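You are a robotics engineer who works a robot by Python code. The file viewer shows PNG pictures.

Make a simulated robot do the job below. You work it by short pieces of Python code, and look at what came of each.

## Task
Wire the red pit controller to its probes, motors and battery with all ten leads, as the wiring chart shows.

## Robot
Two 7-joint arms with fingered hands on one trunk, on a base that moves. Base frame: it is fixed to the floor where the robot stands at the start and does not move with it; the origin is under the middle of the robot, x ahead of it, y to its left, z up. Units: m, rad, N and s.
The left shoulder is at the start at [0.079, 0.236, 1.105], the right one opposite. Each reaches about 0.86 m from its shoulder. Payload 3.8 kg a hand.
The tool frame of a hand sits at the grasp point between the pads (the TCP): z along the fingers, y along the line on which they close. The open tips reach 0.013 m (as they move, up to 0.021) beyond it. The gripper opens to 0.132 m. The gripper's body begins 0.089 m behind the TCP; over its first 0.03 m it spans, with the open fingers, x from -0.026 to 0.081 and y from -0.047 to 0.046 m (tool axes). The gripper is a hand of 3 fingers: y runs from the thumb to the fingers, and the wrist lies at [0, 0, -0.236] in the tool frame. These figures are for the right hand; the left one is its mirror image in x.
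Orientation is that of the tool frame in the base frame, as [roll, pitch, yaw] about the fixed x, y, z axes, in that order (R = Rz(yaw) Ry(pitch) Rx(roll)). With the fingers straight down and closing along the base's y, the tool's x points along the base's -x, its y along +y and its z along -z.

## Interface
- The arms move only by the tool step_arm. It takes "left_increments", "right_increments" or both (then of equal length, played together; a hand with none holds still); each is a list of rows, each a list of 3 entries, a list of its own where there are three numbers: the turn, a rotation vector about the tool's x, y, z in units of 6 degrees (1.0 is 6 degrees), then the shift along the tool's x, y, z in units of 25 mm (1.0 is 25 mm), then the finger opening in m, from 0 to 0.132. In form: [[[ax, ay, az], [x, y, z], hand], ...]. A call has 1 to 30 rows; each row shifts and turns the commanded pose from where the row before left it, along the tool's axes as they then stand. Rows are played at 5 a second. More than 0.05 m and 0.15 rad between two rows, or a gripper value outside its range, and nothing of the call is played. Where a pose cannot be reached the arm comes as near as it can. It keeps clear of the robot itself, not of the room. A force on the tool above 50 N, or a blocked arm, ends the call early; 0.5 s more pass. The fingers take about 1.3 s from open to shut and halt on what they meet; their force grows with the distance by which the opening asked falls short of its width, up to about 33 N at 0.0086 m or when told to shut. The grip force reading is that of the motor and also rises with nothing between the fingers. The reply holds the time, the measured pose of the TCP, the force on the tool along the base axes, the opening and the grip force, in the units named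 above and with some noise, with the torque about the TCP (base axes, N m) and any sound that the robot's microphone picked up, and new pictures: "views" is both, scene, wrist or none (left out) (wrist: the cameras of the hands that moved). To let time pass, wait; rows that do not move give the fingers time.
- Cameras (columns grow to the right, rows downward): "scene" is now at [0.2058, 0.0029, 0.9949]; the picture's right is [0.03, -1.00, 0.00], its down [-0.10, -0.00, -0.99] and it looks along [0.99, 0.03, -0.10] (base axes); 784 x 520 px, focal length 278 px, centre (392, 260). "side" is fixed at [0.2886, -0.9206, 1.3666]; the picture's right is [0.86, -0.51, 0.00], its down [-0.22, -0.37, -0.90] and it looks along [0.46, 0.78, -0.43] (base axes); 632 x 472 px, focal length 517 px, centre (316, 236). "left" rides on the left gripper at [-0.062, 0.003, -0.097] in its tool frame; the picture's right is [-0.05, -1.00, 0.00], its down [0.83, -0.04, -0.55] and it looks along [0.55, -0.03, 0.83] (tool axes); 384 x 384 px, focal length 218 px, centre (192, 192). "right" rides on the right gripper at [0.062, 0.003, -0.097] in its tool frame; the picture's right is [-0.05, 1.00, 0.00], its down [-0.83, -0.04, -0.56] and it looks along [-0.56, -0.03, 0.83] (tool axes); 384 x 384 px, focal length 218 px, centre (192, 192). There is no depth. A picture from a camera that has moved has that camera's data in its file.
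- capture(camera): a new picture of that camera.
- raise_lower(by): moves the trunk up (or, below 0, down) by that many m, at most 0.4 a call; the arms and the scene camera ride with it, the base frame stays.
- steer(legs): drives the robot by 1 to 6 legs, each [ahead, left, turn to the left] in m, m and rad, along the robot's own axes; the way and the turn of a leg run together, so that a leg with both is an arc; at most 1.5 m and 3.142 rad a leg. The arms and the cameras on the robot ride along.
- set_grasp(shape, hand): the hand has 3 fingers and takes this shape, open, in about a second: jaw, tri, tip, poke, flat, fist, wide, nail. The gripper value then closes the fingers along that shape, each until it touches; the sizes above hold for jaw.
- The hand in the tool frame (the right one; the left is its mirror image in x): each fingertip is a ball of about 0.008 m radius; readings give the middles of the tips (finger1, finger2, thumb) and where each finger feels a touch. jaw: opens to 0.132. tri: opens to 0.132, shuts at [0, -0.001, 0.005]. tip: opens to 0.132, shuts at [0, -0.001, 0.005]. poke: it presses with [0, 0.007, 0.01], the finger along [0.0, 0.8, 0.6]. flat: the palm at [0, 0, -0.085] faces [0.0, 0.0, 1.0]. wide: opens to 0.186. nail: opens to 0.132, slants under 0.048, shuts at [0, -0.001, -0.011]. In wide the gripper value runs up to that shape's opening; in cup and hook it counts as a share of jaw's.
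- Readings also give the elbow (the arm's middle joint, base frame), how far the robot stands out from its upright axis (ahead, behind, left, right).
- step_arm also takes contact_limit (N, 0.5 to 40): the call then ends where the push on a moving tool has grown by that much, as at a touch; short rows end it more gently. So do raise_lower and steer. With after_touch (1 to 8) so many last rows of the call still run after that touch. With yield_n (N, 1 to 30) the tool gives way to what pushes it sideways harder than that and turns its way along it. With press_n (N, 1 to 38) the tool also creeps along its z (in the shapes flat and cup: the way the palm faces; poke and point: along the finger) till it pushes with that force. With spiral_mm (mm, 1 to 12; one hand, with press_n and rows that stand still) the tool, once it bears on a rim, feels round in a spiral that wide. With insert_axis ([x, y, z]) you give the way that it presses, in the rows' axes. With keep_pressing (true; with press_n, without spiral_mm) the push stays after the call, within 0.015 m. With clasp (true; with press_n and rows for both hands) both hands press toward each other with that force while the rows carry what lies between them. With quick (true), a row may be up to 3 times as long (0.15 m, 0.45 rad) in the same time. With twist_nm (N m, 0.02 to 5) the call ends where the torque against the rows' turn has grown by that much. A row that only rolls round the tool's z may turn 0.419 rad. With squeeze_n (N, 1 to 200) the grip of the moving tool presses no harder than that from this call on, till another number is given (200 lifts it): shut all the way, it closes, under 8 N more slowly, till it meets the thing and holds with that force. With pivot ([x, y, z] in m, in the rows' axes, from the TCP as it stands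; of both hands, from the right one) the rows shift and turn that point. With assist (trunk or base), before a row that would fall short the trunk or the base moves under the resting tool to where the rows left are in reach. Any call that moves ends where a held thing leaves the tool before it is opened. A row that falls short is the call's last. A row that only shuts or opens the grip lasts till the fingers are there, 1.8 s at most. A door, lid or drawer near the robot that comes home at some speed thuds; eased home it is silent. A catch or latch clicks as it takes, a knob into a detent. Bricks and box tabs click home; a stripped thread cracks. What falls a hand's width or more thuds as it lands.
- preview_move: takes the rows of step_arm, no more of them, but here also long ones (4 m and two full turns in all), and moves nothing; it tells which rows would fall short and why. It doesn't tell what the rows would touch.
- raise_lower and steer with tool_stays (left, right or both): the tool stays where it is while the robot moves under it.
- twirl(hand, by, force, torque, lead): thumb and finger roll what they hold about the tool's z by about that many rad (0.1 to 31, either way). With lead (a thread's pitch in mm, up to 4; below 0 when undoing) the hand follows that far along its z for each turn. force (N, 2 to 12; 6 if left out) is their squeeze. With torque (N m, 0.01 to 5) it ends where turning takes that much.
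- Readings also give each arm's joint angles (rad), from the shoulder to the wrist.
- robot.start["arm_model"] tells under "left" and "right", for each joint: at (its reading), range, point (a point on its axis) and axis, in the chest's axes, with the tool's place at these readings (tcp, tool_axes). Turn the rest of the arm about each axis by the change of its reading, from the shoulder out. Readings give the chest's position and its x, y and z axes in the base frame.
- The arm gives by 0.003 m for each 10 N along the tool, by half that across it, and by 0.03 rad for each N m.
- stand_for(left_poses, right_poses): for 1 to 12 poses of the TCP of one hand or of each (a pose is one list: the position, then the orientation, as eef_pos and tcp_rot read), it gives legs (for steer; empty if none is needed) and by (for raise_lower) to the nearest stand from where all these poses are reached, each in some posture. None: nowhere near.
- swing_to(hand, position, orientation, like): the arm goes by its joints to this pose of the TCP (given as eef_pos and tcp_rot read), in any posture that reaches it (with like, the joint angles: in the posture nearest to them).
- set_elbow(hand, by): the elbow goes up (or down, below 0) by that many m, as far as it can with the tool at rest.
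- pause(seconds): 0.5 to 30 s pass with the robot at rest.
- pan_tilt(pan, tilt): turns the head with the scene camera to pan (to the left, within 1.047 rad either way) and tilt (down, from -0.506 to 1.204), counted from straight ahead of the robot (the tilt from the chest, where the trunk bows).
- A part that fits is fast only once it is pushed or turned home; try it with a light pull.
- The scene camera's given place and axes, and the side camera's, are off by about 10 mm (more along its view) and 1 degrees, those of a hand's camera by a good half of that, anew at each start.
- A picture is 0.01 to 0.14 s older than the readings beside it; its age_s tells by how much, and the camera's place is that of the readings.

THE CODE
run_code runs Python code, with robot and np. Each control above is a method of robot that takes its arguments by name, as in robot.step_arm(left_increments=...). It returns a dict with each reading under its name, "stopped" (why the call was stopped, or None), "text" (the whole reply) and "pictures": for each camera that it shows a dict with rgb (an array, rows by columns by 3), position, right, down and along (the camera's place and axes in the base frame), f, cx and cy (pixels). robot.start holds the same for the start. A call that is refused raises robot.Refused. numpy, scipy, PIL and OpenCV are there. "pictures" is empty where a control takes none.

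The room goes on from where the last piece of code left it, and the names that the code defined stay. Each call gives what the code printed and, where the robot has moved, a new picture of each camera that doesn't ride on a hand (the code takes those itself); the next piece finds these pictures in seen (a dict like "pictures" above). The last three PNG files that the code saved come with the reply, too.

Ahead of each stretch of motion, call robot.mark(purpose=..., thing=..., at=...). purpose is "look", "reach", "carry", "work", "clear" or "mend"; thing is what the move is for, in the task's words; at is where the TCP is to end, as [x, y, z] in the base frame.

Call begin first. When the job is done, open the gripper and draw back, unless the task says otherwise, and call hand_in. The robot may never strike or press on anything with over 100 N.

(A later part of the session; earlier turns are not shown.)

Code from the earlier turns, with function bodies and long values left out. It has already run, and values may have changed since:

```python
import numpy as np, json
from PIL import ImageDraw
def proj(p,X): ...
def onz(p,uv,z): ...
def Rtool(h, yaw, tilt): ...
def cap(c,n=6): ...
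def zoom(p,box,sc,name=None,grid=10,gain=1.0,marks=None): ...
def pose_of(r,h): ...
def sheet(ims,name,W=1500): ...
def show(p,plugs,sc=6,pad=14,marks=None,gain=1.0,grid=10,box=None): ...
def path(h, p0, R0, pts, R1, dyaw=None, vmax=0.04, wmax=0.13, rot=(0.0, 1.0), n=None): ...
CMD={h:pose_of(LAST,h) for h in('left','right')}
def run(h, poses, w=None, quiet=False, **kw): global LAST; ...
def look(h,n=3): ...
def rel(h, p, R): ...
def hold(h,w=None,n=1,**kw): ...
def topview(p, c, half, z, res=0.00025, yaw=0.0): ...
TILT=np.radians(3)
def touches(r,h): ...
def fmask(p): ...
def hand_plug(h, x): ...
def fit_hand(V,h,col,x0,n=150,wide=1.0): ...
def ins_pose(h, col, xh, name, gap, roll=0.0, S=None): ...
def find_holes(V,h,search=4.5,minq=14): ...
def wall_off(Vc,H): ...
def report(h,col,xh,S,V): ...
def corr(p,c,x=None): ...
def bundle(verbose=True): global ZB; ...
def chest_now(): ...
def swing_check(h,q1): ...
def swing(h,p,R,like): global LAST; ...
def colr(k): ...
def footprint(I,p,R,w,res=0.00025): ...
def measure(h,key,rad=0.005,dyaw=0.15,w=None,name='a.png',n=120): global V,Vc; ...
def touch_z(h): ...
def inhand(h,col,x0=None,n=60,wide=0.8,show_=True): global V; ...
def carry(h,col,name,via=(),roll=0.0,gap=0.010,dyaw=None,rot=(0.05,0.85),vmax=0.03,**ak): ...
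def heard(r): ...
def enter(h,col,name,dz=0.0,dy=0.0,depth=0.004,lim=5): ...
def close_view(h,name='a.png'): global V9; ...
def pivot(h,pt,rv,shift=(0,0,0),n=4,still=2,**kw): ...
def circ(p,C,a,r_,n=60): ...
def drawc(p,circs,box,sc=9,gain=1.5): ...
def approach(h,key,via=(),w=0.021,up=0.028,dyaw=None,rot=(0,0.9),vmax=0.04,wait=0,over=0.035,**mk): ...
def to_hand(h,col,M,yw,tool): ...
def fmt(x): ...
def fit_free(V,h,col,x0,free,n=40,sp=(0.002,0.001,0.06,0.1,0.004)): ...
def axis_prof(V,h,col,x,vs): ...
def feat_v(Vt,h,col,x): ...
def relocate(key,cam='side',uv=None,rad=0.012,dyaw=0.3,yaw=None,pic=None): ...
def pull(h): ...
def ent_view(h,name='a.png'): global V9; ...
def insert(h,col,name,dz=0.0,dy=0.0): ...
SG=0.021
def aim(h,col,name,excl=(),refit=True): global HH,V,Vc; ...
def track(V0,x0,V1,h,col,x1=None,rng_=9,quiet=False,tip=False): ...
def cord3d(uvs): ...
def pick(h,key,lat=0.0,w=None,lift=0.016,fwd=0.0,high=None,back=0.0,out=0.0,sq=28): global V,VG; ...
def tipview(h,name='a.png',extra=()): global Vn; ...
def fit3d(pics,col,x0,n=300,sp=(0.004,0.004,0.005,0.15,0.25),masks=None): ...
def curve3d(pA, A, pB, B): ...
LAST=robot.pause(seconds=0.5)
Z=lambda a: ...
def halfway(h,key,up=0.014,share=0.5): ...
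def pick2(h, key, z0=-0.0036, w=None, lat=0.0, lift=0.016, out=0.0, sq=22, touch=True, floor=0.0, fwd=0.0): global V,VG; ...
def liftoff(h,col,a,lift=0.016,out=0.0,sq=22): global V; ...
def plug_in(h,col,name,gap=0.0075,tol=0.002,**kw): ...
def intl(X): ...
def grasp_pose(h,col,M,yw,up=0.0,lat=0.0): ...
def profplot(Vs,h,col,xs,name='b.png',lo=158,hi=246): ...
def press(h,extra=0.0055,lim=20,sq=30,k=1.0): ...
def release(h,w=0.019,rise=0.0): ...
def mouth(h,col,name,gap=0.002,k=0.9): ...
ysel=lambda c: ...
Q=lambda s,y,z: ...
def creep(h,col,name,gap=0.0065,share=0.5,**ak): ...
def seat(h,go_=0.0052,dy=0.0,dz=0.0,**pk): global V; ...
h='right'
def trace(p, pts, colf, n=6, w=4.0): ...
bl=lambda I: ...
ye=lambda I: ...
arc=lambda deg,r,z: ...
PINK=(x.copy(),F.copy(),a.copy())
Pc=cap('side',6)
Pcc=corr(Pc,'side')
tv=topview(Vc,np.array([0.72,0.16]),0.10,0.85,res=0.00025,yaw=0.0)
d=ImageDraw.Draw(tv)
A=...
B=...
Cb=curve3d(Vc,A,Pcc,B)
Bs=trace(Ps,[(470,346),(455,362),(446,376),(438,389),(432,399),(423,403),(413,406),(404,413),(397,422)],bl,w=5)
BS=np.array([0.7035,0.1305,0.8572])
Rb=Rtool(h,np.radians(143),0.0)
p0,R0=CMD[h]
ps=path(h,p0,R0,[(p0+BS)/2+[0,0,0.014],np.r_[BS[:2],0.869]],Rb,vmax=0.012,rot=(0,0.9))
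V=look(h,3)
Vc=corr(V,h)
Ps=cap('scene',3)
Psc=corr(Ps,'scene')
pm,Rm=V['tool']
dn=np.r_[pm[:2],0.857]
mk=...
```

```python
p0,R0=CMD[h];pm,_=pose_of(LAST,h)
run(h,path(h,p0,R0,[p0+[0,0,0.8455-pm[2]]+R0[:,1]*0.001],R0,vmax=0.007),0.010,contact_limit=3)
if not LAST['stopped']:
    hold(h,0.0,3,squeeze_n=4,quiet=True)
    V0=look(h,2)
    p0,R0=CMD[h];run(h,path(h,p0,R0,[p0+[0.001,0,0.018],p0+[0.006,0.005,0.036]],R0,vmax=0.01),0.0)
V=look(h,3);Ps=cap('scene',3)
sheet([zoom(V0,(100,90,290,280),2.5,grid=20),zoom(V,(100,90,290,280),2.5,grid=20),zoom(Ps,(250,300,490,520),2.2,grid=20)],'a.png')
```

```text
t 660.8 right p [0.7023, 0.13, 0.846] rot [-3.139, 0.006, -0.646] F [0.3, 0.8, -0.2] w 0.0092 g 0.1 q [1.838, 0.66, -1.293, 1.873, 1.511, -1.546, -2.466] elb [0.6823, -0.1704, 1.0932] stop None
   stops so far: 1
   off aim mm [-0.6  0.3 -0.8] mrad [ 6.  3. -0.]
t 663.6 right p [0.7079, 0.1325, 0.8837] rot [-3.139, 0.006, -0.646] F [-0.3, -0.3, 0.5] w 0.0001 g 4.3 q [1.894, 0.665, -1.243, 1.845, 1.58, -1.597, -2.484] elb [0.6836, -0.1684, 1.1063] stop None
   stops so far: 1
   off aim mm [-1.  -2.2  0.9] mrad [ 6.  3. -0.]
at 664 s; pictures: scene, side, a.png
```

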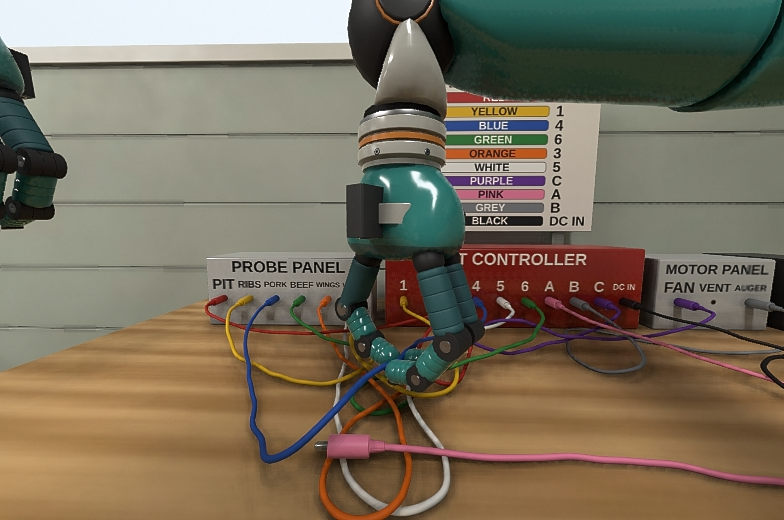

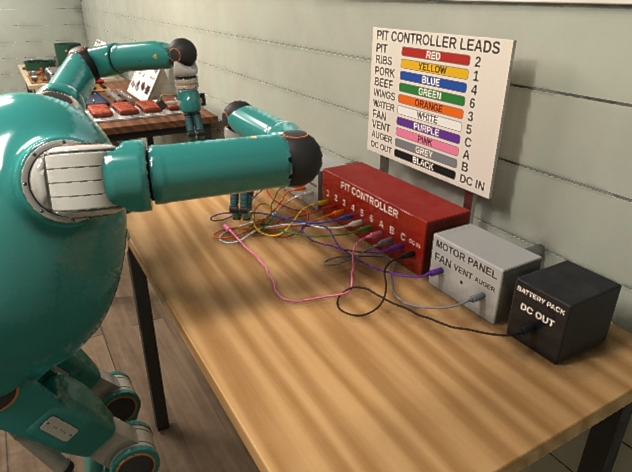

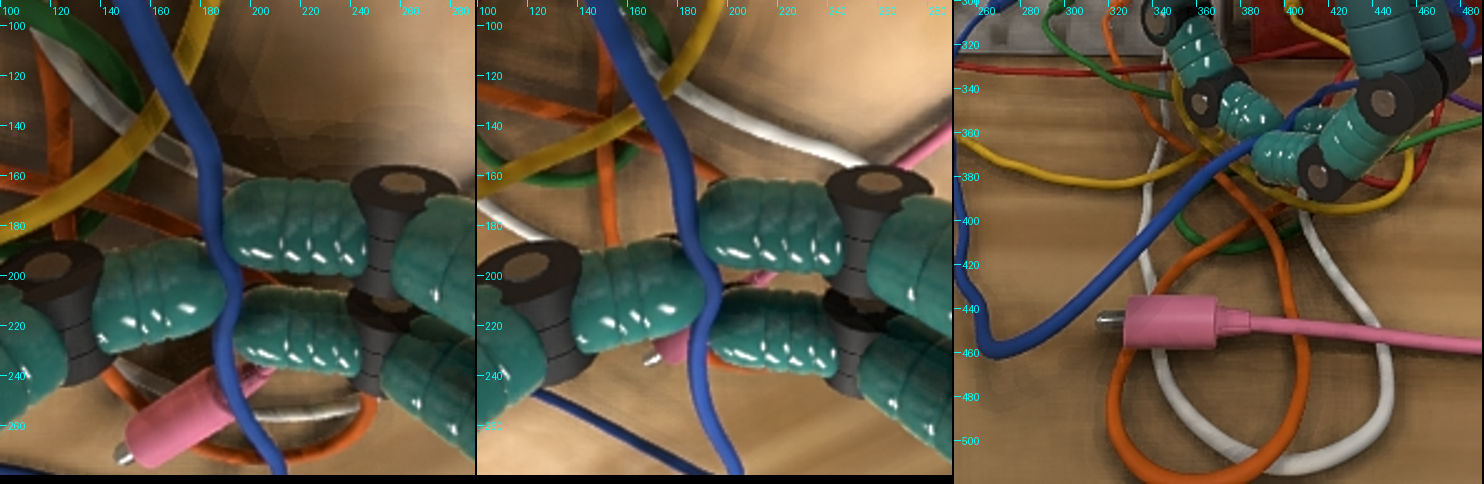

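```python
robot.mark(purpose="mend",thing="blue lead, laid to the left of the pink plug",at=[float(v) for v in arc(130,0.222,0.853)])
Re=Rtool(h,np.radians(102),np.radians(-8))
ps=path(h,*CMD[h],[arc(140,0.221,0.893),arc(130,0.222,0.893),arc(130,0.222,0.853)],Re,vmax=0.014,rot=(0,0.7))
run(h,ps,0.0)
V=look(h,3);Ps=cap('scene',3);Pc=cap('side',3)
sheet([zoom(V,(0,0,384,384),1.5,grid=40),zoom(Ps,(160,260,480,520),2.2,grid=20),zoom(Pc,(185,175,320,255),6.5,grid=10)],'a.png')
```

```text
t 666.1 right p [0.7535, 0.1843, 0.8512] rot [3.141, -0.132, -1.358] F [0.3, 0.4, 0.5] w 0.0001 g 4.0 q [1.944, 0.389, -1.344, 1.438, 1.511, -1.644, -1.894] elb [0.6836, -0.0767, 1.1028] stop None
   stops so far: 1
   off aim mm [-0.8 -0.8 -1.8] mrad [7. 2. 3.]
at 666 s; pictures: scene, side, a.png
```

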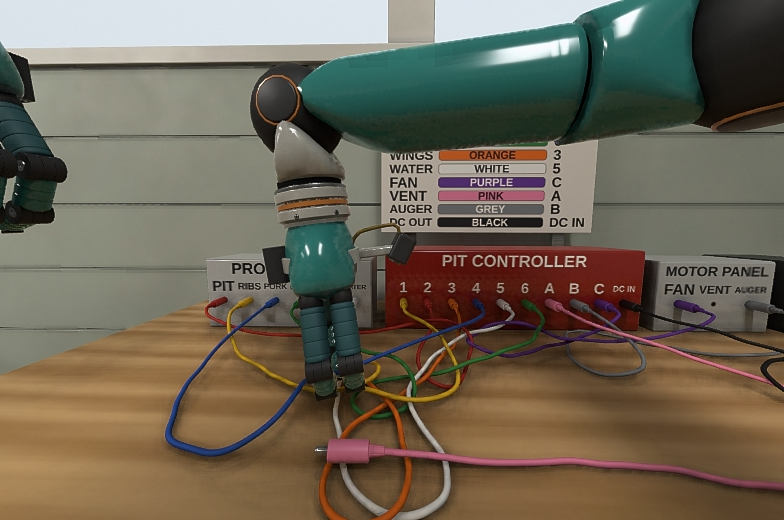

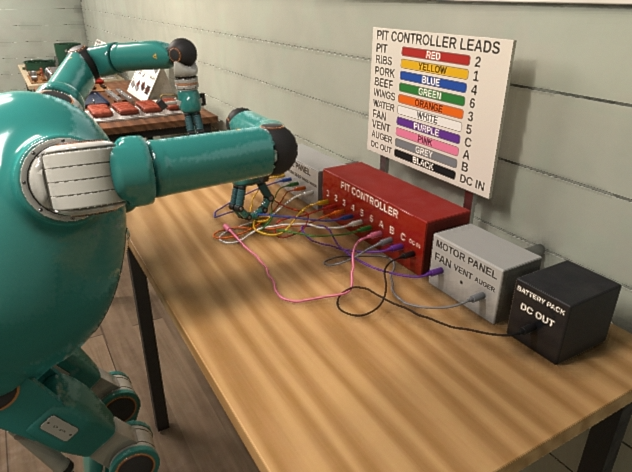

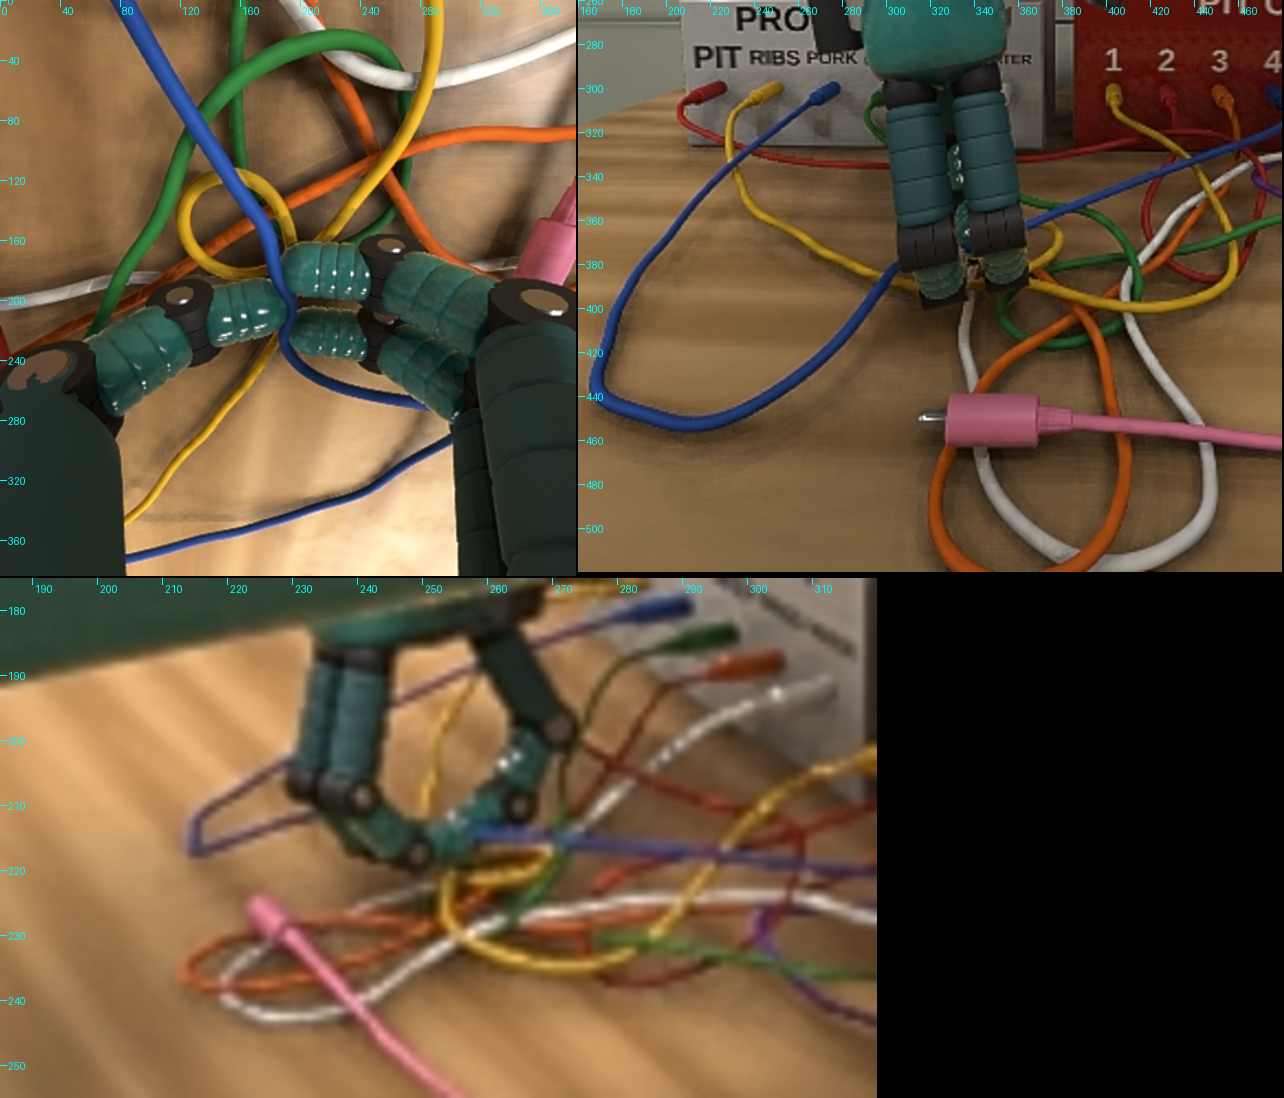

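```python
p0,R0=CMD[h]
robot.mark(purpose="mend",thing="blue lead, let go",at=[float(v) for v in p0+[0,0,0.045]])
hold(h,0.036,2,quiet=True)
V0=look(h,2);Ps0=cap('scene',2)
run(h,path(h,p0,R0,[p0+[0,0,0.045]],R0,vmax=0.014),0.036)
V=look(h,3);Ps=cap('scene',4);Pc=cap('side',3)
sheet([zoom(V0,(0,0,384,384),1.2,grid=40),zoom(Ps0,(160,260,480,520),1.8,grid=20),zoom(V,(0,0,384,384),1.2,grid=40),zoom(Ps,(160,260,480,520),1.8,grid=20)],'a.png',W=1100)
```

```text
t 669.1 right p [0.7532, 0.1845, 0.8969] rot [3.141, -0.132, -1.358] F [-0.1, 0.4, -1.5] w 0.0356 g 0.1 q [2.004, 0.408, -1.288, 1.443, 1.564, -1.71, -1.897] elb [0.6844, -0.0788, 1.1259] stop None
   stops so far: 1
   off aim mm [-1.1 -0.6 -1.1] mrad [7. 2. 3.]
at 669 s; pictures: scene, side, a.png
```

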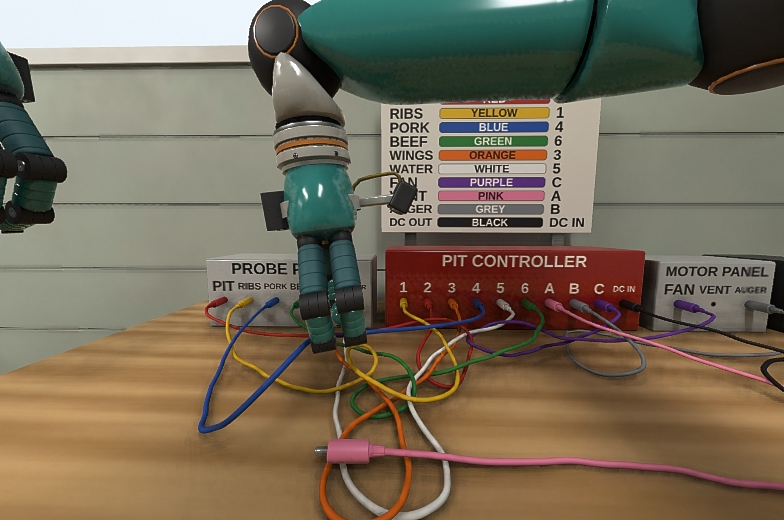

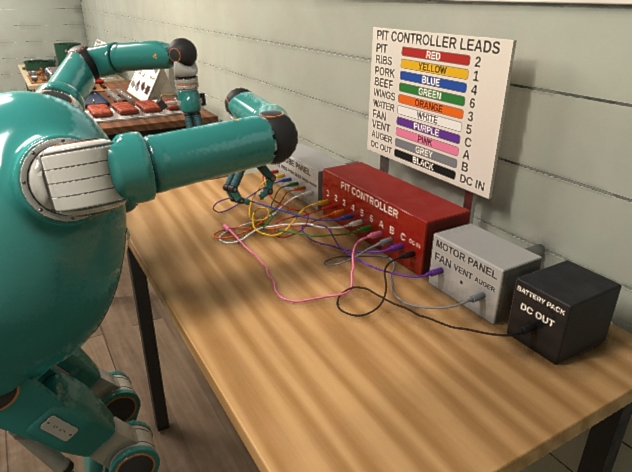

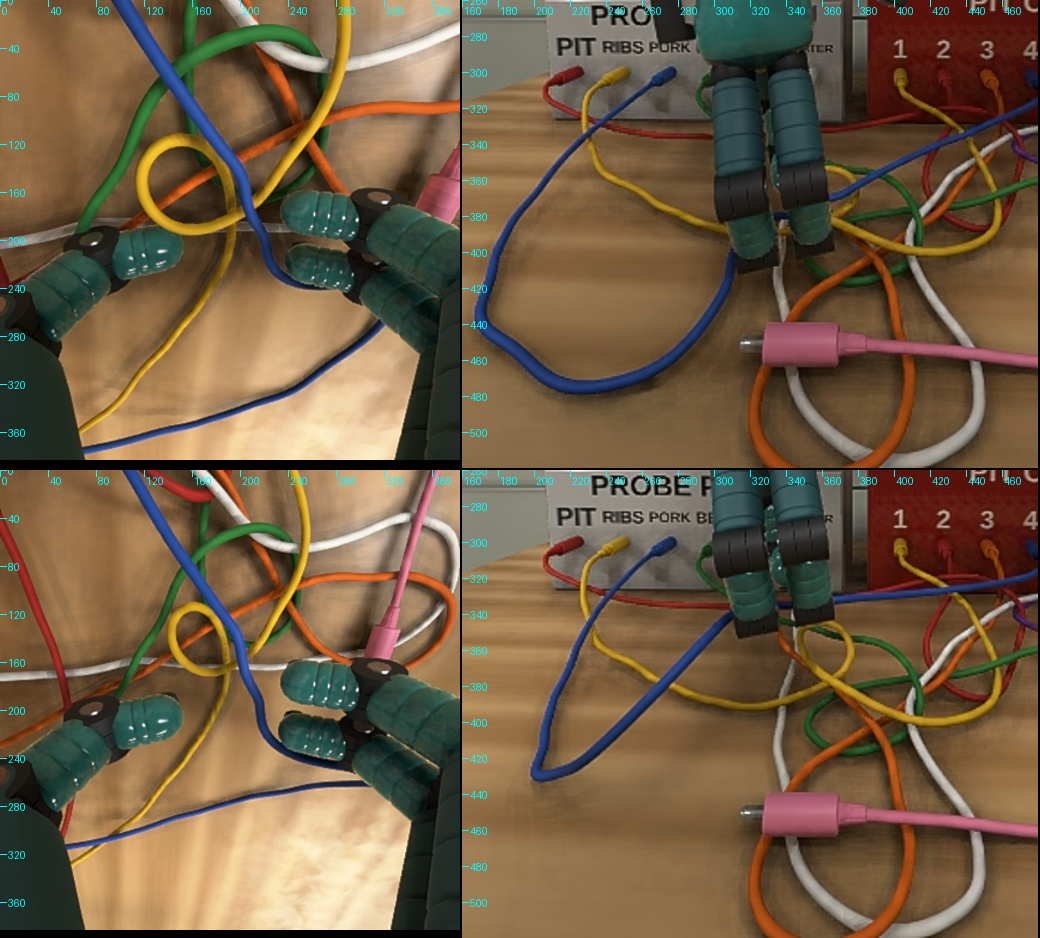

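```python
V=look(h,8);Ps=cap('scene',8);Pc=cap('side',8)
sheet([zoom(V,(180,140,320,280),4.5,grid=20,gain=1.3),zoom(Ps,(280,295,390,375),7,grid=10,gain=1.6),zoom(Pc,(205,170,295,235),8,grid=10,gain=1.2)],'a.png')
print([l for l in LAST['text'].split('\n') if 'tip' in l], LAST.get('right_touch'))
```

```text
['left_fingertips: [[-0.0125, 0.0174, -0.0105], [0.012, 0.0173, -0.0113], [0.0002, -0.0183, -0.0118]]', 'right_fingertips: [[0.0118, 0.0263, -0.0105], [-0.0127, 0.0259, -0.0099], [-0.0001, -0.0268, -0.0117]]'] None
at 669 s; pictures: a.png
```

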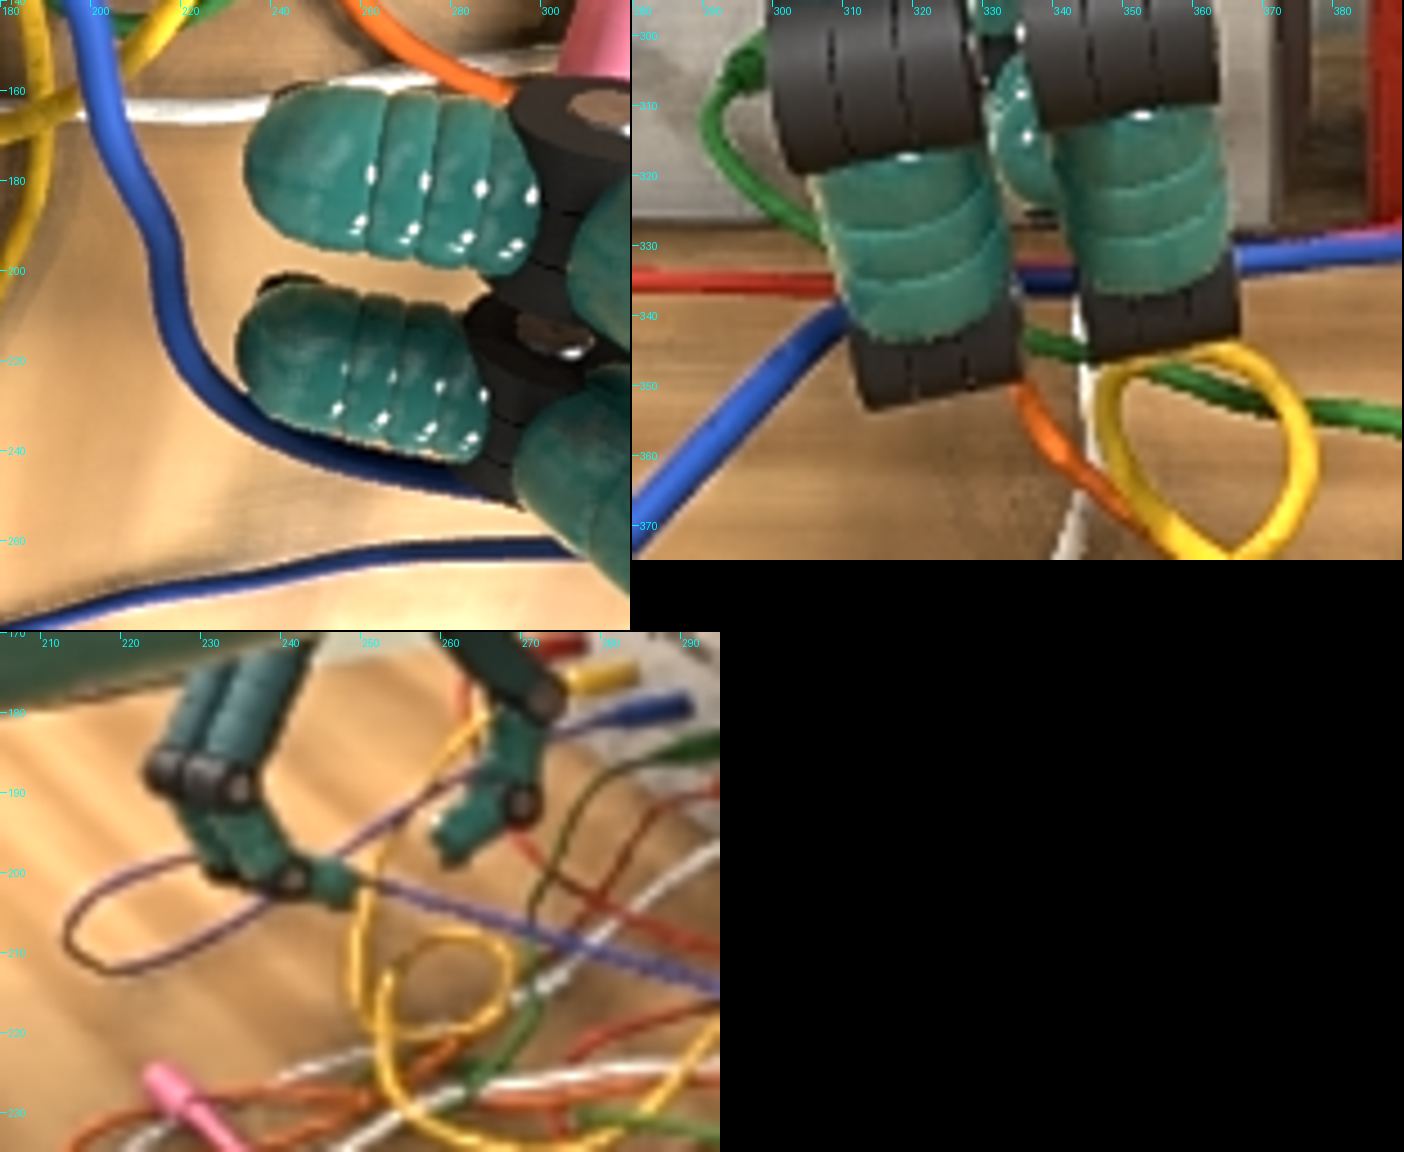

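```python
p0,R0=CMD[h]
robot.mark(purpose="mend",thing="blue lead, shed from the fingertip",at=[float(v) for v in p0+[0,0,-0.03]])
ps=path(h,p0,R0,[p0+[0,0.004,-0.03]],R0,vmax=0.012);n=len(ps)-1
run(h,ps+[ps[-1]],list(np.interp(np.arange(1,n+2),[0,n*0.5,n+1],[0.036,0.042,0.07])))
V=look(h,3);Ps=cap('scene',3);Pc=cap('side',3)
sheet([zoom(V,(0,0,384,384),1.5,grid=40),zoom(Ps,(160,260,480,520),2.2,grid=20),zoom(Pc,(185,175,320,255),6.5,grid=10)],'a.png')
print([l for l in LAST['text'].split('\n') if 'right_fingertips' in l], LAST.get('right_touch'))
```

```text
t 671.5 right p [0.7531, 0.1895, 0.867] rot [3.141, -0.132, -1.358] F [-0.4, -0.4, 0.4] w 0.0697 g 0.0 q [1.99, 0.391, -1.34, 1.435, 1.548, -1.656, -1.89] elb [0.685, -0.0719, 1.1109] stop None
   stops so far: 1
   off aim mm [-1.2  0.4 -1. ] mrad [7. 2. 3.]
['right_fingertips: [[0.0121, 0.0423, 0.0031], [-0.0121, 0.0429, 0.0042], [0.0001, -0.0446, 0.0037]]'] None
at 672 s; pictures: scene, side, a.png
```

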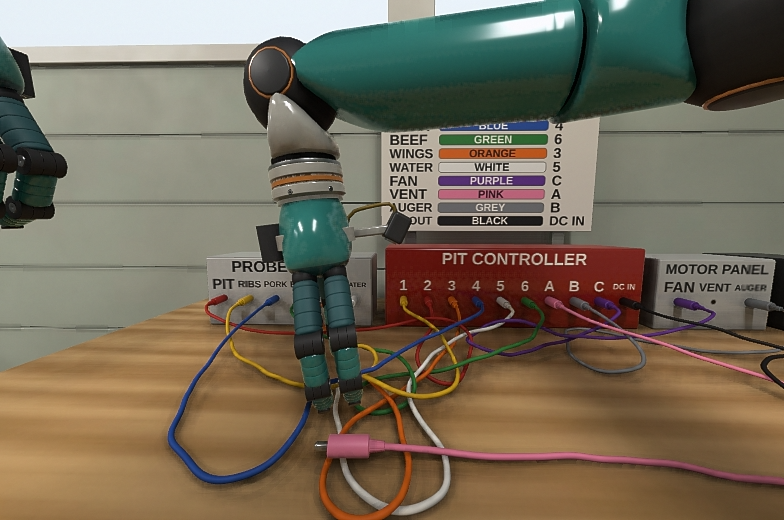

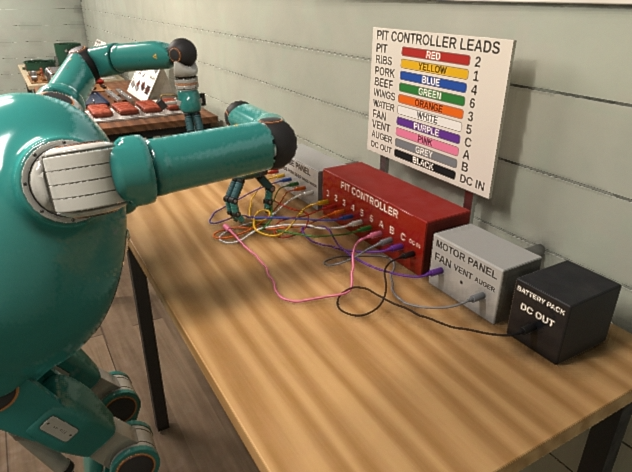

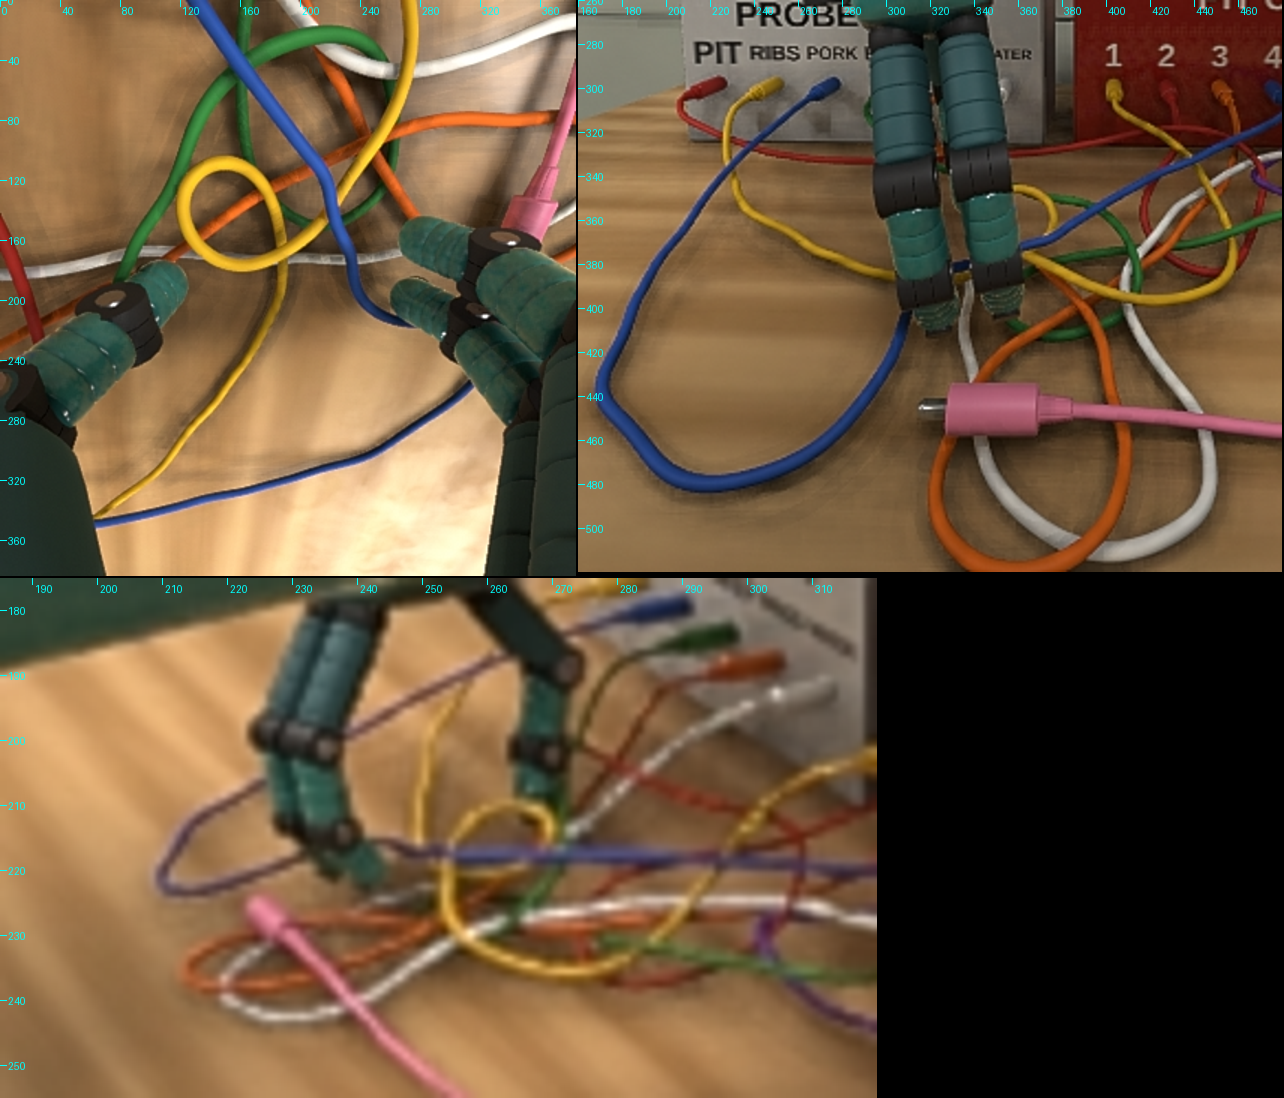

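```python
p0,R0=CMD[h]
robot.mark(purpose="mend",thing="pink lead's plug, fallen on the cords",at=[0.674,0.157,0.845])
ps=path(h,p0,R0,[p0+[-0.004,-0.012,0.003],p0+[-0.008,-0.016,0.03],p0+[-0.03,-0.022,0.046]],Rtool(h,np.radians(97),np.radians(-3)),vmax=0.014,rot=(0.4,1))
run(h,ps,0.07)
V=look(h,4);Ps=cap('scene',4);Pc=cap('side',4);Vc=corr(V,h);Psc=corr(Ps,'scene');Pcc=corr(Pc,'side')
x0=PINK[0].copy();x0[3]=np.radians(91)
x,F,a=fit3d([Vc,Psc,Pcc],'pink',x0,n=200,sp=(0.003,0.002,0.002,0.08,0.08),masks=[fmask(Vc),None,None]);PINK=(x.copy(),F.copy(),a.copy())
sheet([zoom(V,(0,0,384,384),1.5,grid=40),zoom(Ps,(160,260,480,520),2.2,grid=20)]+[show(p,[('pink',F,a)],-360,14) for p in (Vc,Psc,Pcc)],'a.png')
```

```text
t 673.3 right p [0.7237, 0.1664, 0.9143] rot [-3.139, -0.047, -1.445] F [-0.2, -1.0, 0.5] w 0.0702 g 0.1 q [1.993, 0.541, -1.239, 1.669, 1.621, -1.676, -1.709] elb [0.6873, -0.1177, 1.1307] stop None
   stops so far: 1
   off aim mm [-0.6 -0.7  0.3] mrad [ 6. -2.  4.]
[0.6751 0.1649 0.8527] [91.8  0.1] 2032
at 674 s; pictures: scene, side, a.png
```

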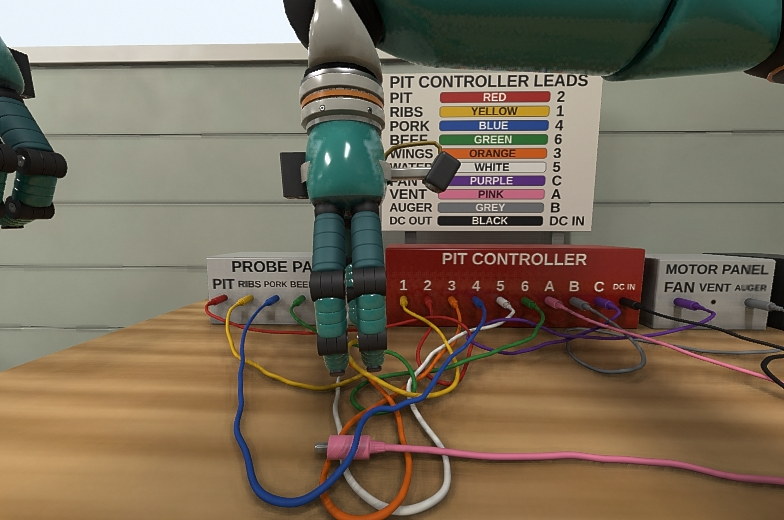

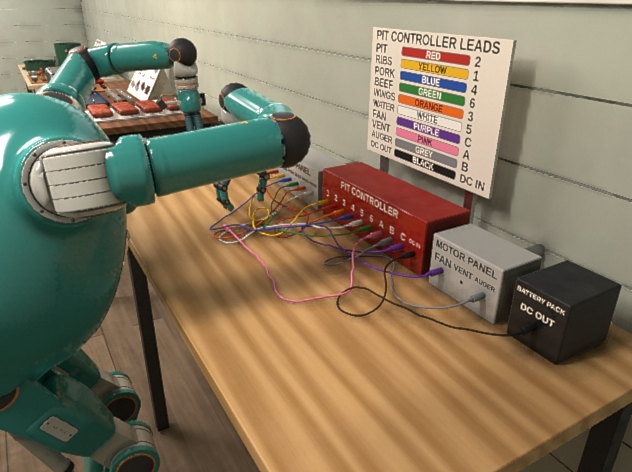

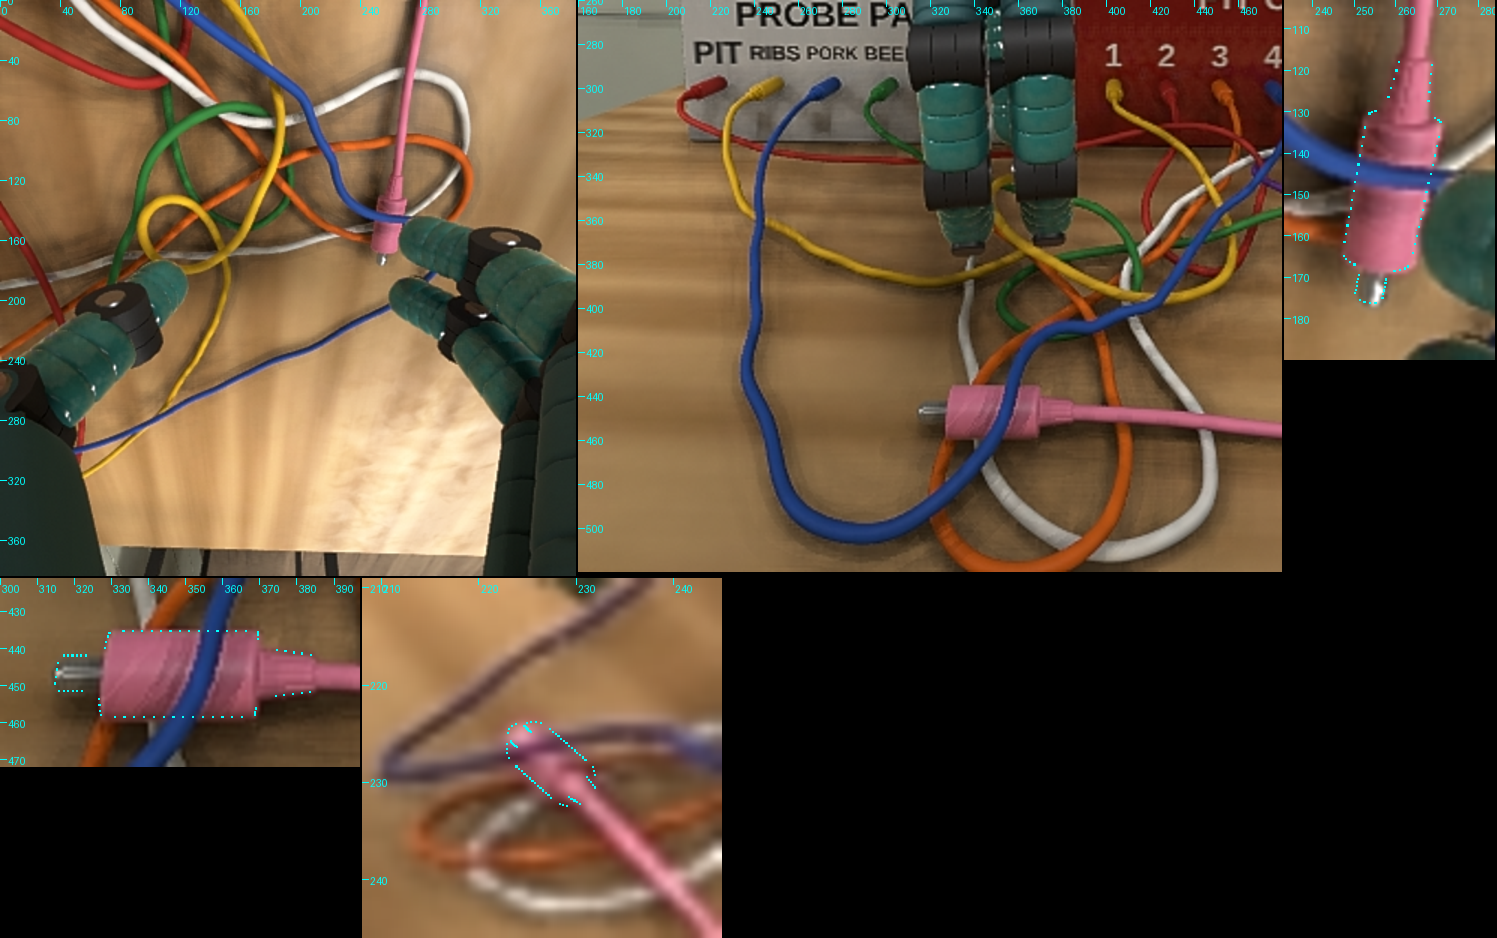

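```python
A=trace(V,[(165,38),(185,52),(200,64),(210,82),(217,100),(222,118),(231,133),(245,142),(260,145.5)],bl,w=6)
Bs=trace(Ps,[(447,364),(436,381),(424,396),(410,403),(394,407),(378,408),(365,415),(358,428),(354,445),(348,460),(335,477),(318,494),(300,504)],bl,w=5)
Cb=curve3d(Vc,A,Psc,Bs)
print([onz(Psc,u,z).round(4) for u,z in zip(Bs[-4:],(0.860,0.857,0.853,0.849))])
tv=topview(Vc,np.array([0.69,0.15]),0.08,0.856,res=0.0002,yaw=0.0);d=ImageDraw.Draw(tv)
for X_ in np.arange(0.62,0.77,0.02):
    for Y_ in np.arange(0.08,0.23,0.02):
        u,v=tv.info['map']([X_,Y_]);d.ellipse([u-1,v-1,u+1,v+1],fill=(0,255,255))
    u,v=tv.info['map']([X_,0.228]);d.text((u,v),'%.2f'%X_,fill=(0,255,255))
for Y_ in np.arange(0.08,0.23,0.02):
    u,v=tv.info['map']([0.614,Y_]);d.text((u,v),'%.2f'%Y_,fill=(0,255,255))
g=F-a*SG;Rg=Rtool(h,x[3],TILT)
for back,c in((0.028,(255,0,0)),(0,(255,255,0))):
    for o in([0,-0.0185,0],[0.012,0.018,0],[-0.012,0.018,0]):
        u,v=tv.info['map'](g-a*back+Rg@np.array(o));d.ellipse([u-40,v-40,u+40,v+40],outline=c)
tv.save('a.png');print(g)
```

```text
[165.6687  37.0446] [0.7436 0.1019 0.8593] 0.12
[185.4465  51.3989] [0.7323 0.1079 0.8588] 0.11
[200.4156  63.6537] [0.7231 0.1134 0.8576] 0.14
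[209.1972  82.3791] [0.7168 0.1229 0.8578] 0.11
[217.601   99.7997] [0.7103 0.1325 0.8576] 0.17
[224.3785 116.9909] [0.7047 0.1425 0.8588] 0.13
[231.4519 132.567 ] [0.6985 0.1522 0.8596] 0.09
[244.9105 142.2076] [0.6878 0.1585 0.8586] 0.12
[259.9058 145.9035] [0.6733 0.1636 0.8488] 0.13
[array([0.6565, 0.1619, 0.86  ]), array([0.6486, 0.1679, 0.857 ]), array([0.643 , 0.1761, 0.853 ]), array([0.6414, 0.1852, 0.849 ])]
[0.6753 0.1567 0.8527]
at 674 s; pictures: a.png
```

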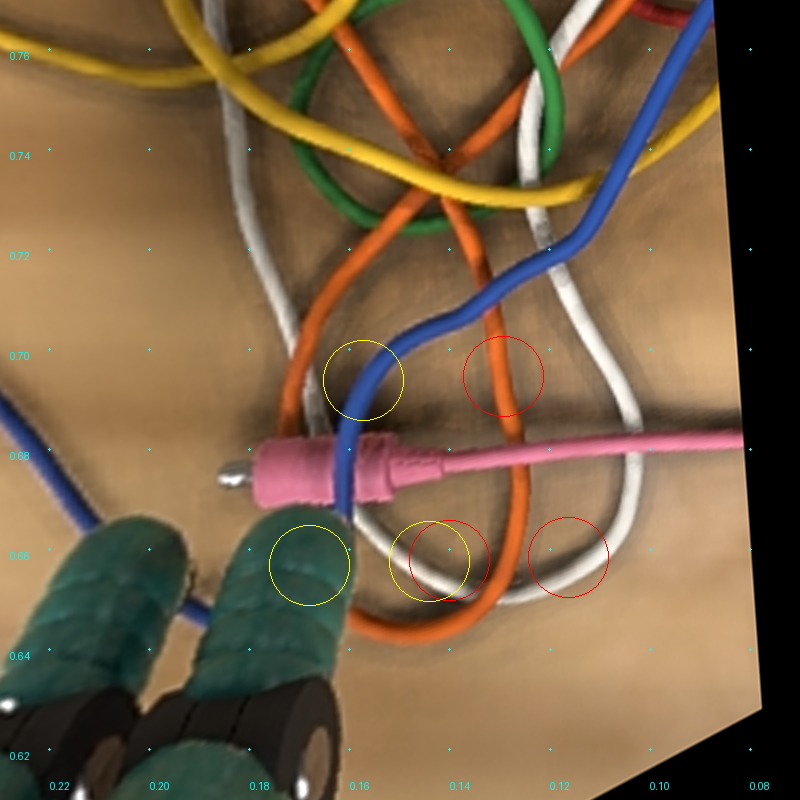

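```python
gt=g.copy();gt[2]=0.8447
robot.mark(purpose="mend",thing="pink lead's plug, fallen on the cords",at=[float(v) for v in gt])
pt,Rt=rel(h,gt,Rg);pb=pt-a*0.025+[0,0,0.0055];p0,R0=CMD[h]
ps=path(h,p0,R0,[pb+[0.004,0,0.045],pb+[0,0,0.012]],Rt,vmax=0.016,rot=(0,0.8));n=len(ps)-1
run(h,ps+[ps[-1]],list(np.interp(np.arange(1,n+2),[0,3,n+1],[0.07,0.021,0.021])))
V=look(h,3);Vc=corr(V,h);Ps=cap('scene',3);Psc=corr(Ps,'scene')
pm,Rm=V['tool'];print('lateral off mm',((g-pm)@np.cross([0,0,1],a))*1000)
sheet([show(Vc,[('pink',F,a)],4,box=(110,100,270,290)),zoom(Ps,(260,340,460,520),3.6,grid=20)],'a.png')
```

```text
t 675.6 right p [0.6773, 0.1327, 0.8614] rot [3.141, 0.054, -1.54] F [0.7, -0.6, 0.7] w 0.0207 g 0.0 q [1.838, 0.689, -1.26, 1.981, 1.525, -1.531, -1.491] elb [0.6802, -0.1772, 1.0947] stop None
   stops so far: 1
   off aim mm [ 0.6  0.3 -0.5] mrad [ 7. -2.  3.]
lateral off mm 1.2052505226079326
at 676 s; pictures: scene, side, a.png
```

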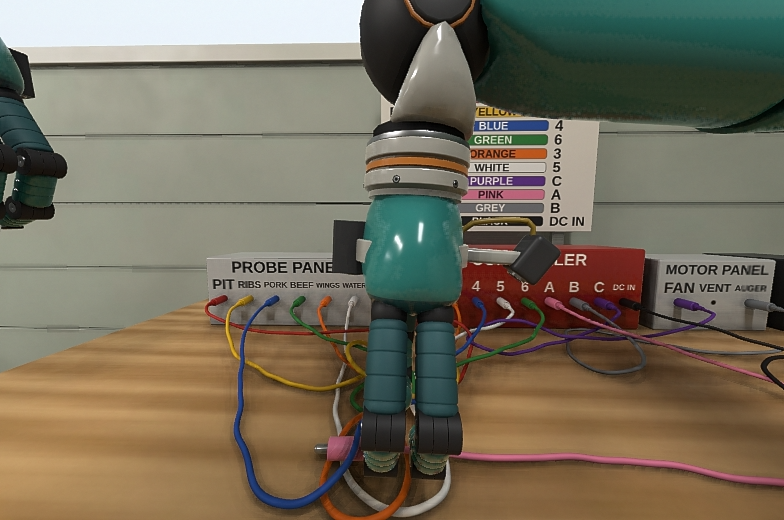

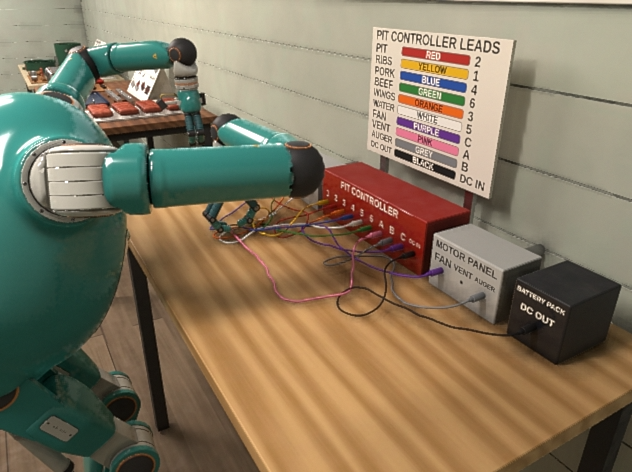

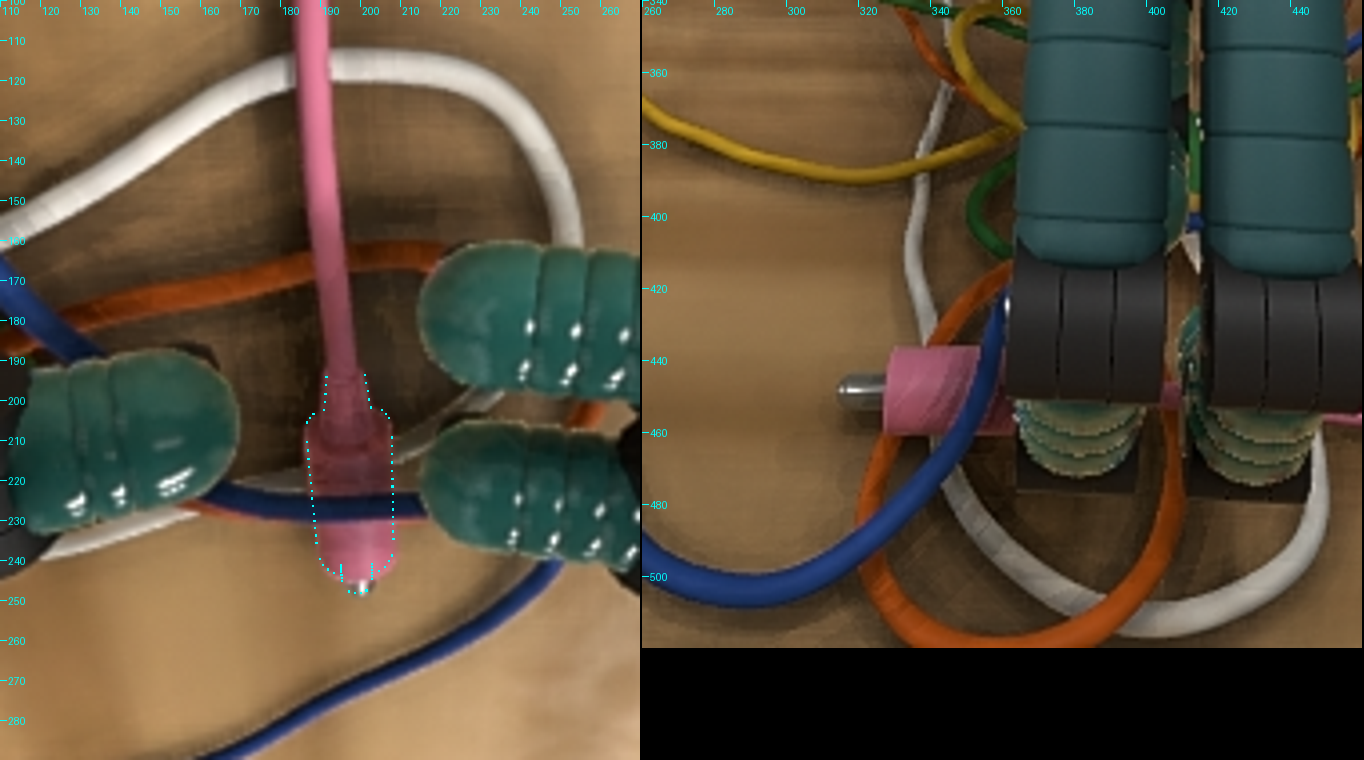

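```python
pt,Rt=rel(h,gt+a*0.0005,Rg);p0,R0=CMD[h];pb=pt-a*0.024+[0,0,0.0052]
ps=path(h,p0,R0,[pb,pb+a*0.004,pt+[0,0,0.0048]-a*0.003,pt+[0,0,0.0045],pt],Rt,vmax=0.005)
run(h,ps+[ps[-1]],0.021,contact_limit=3)
V=look(h,3);Vc=corr(V,h);Ps=cap('scene',3);Psc=corr(Ps,'scene')
pm,Rm=V['tool'];print('off mm',(gt-pm)*1000)
sheet([show(Vc,[('pink',F,a)],4,box=(110,100,270,290),gain=1.3),zoom(Ps,(240,340,440,520),3.6,grid=20)],'a.png')
```

```text
t 678.1 right p [0.6739, 0.156, 0.8452] rot [3.141, 0.054, -1.54] F [0.6, -0.5, 0.6] w 0.0209 g 0.1 q [1.831, 0.609, -1.283, 1.925, 1.487, -1.518, -1.471] elb [0.685, -0.1553, 1.0827] stop None
   stops so far: 1
   off aim mm [-0.9 -0.9  0. ] mrad [ 9. -2.  3.]
off mm [ 1.4465  0.7371 -0.5   ]
at 678 s; pictures: scene, side, a.png
```

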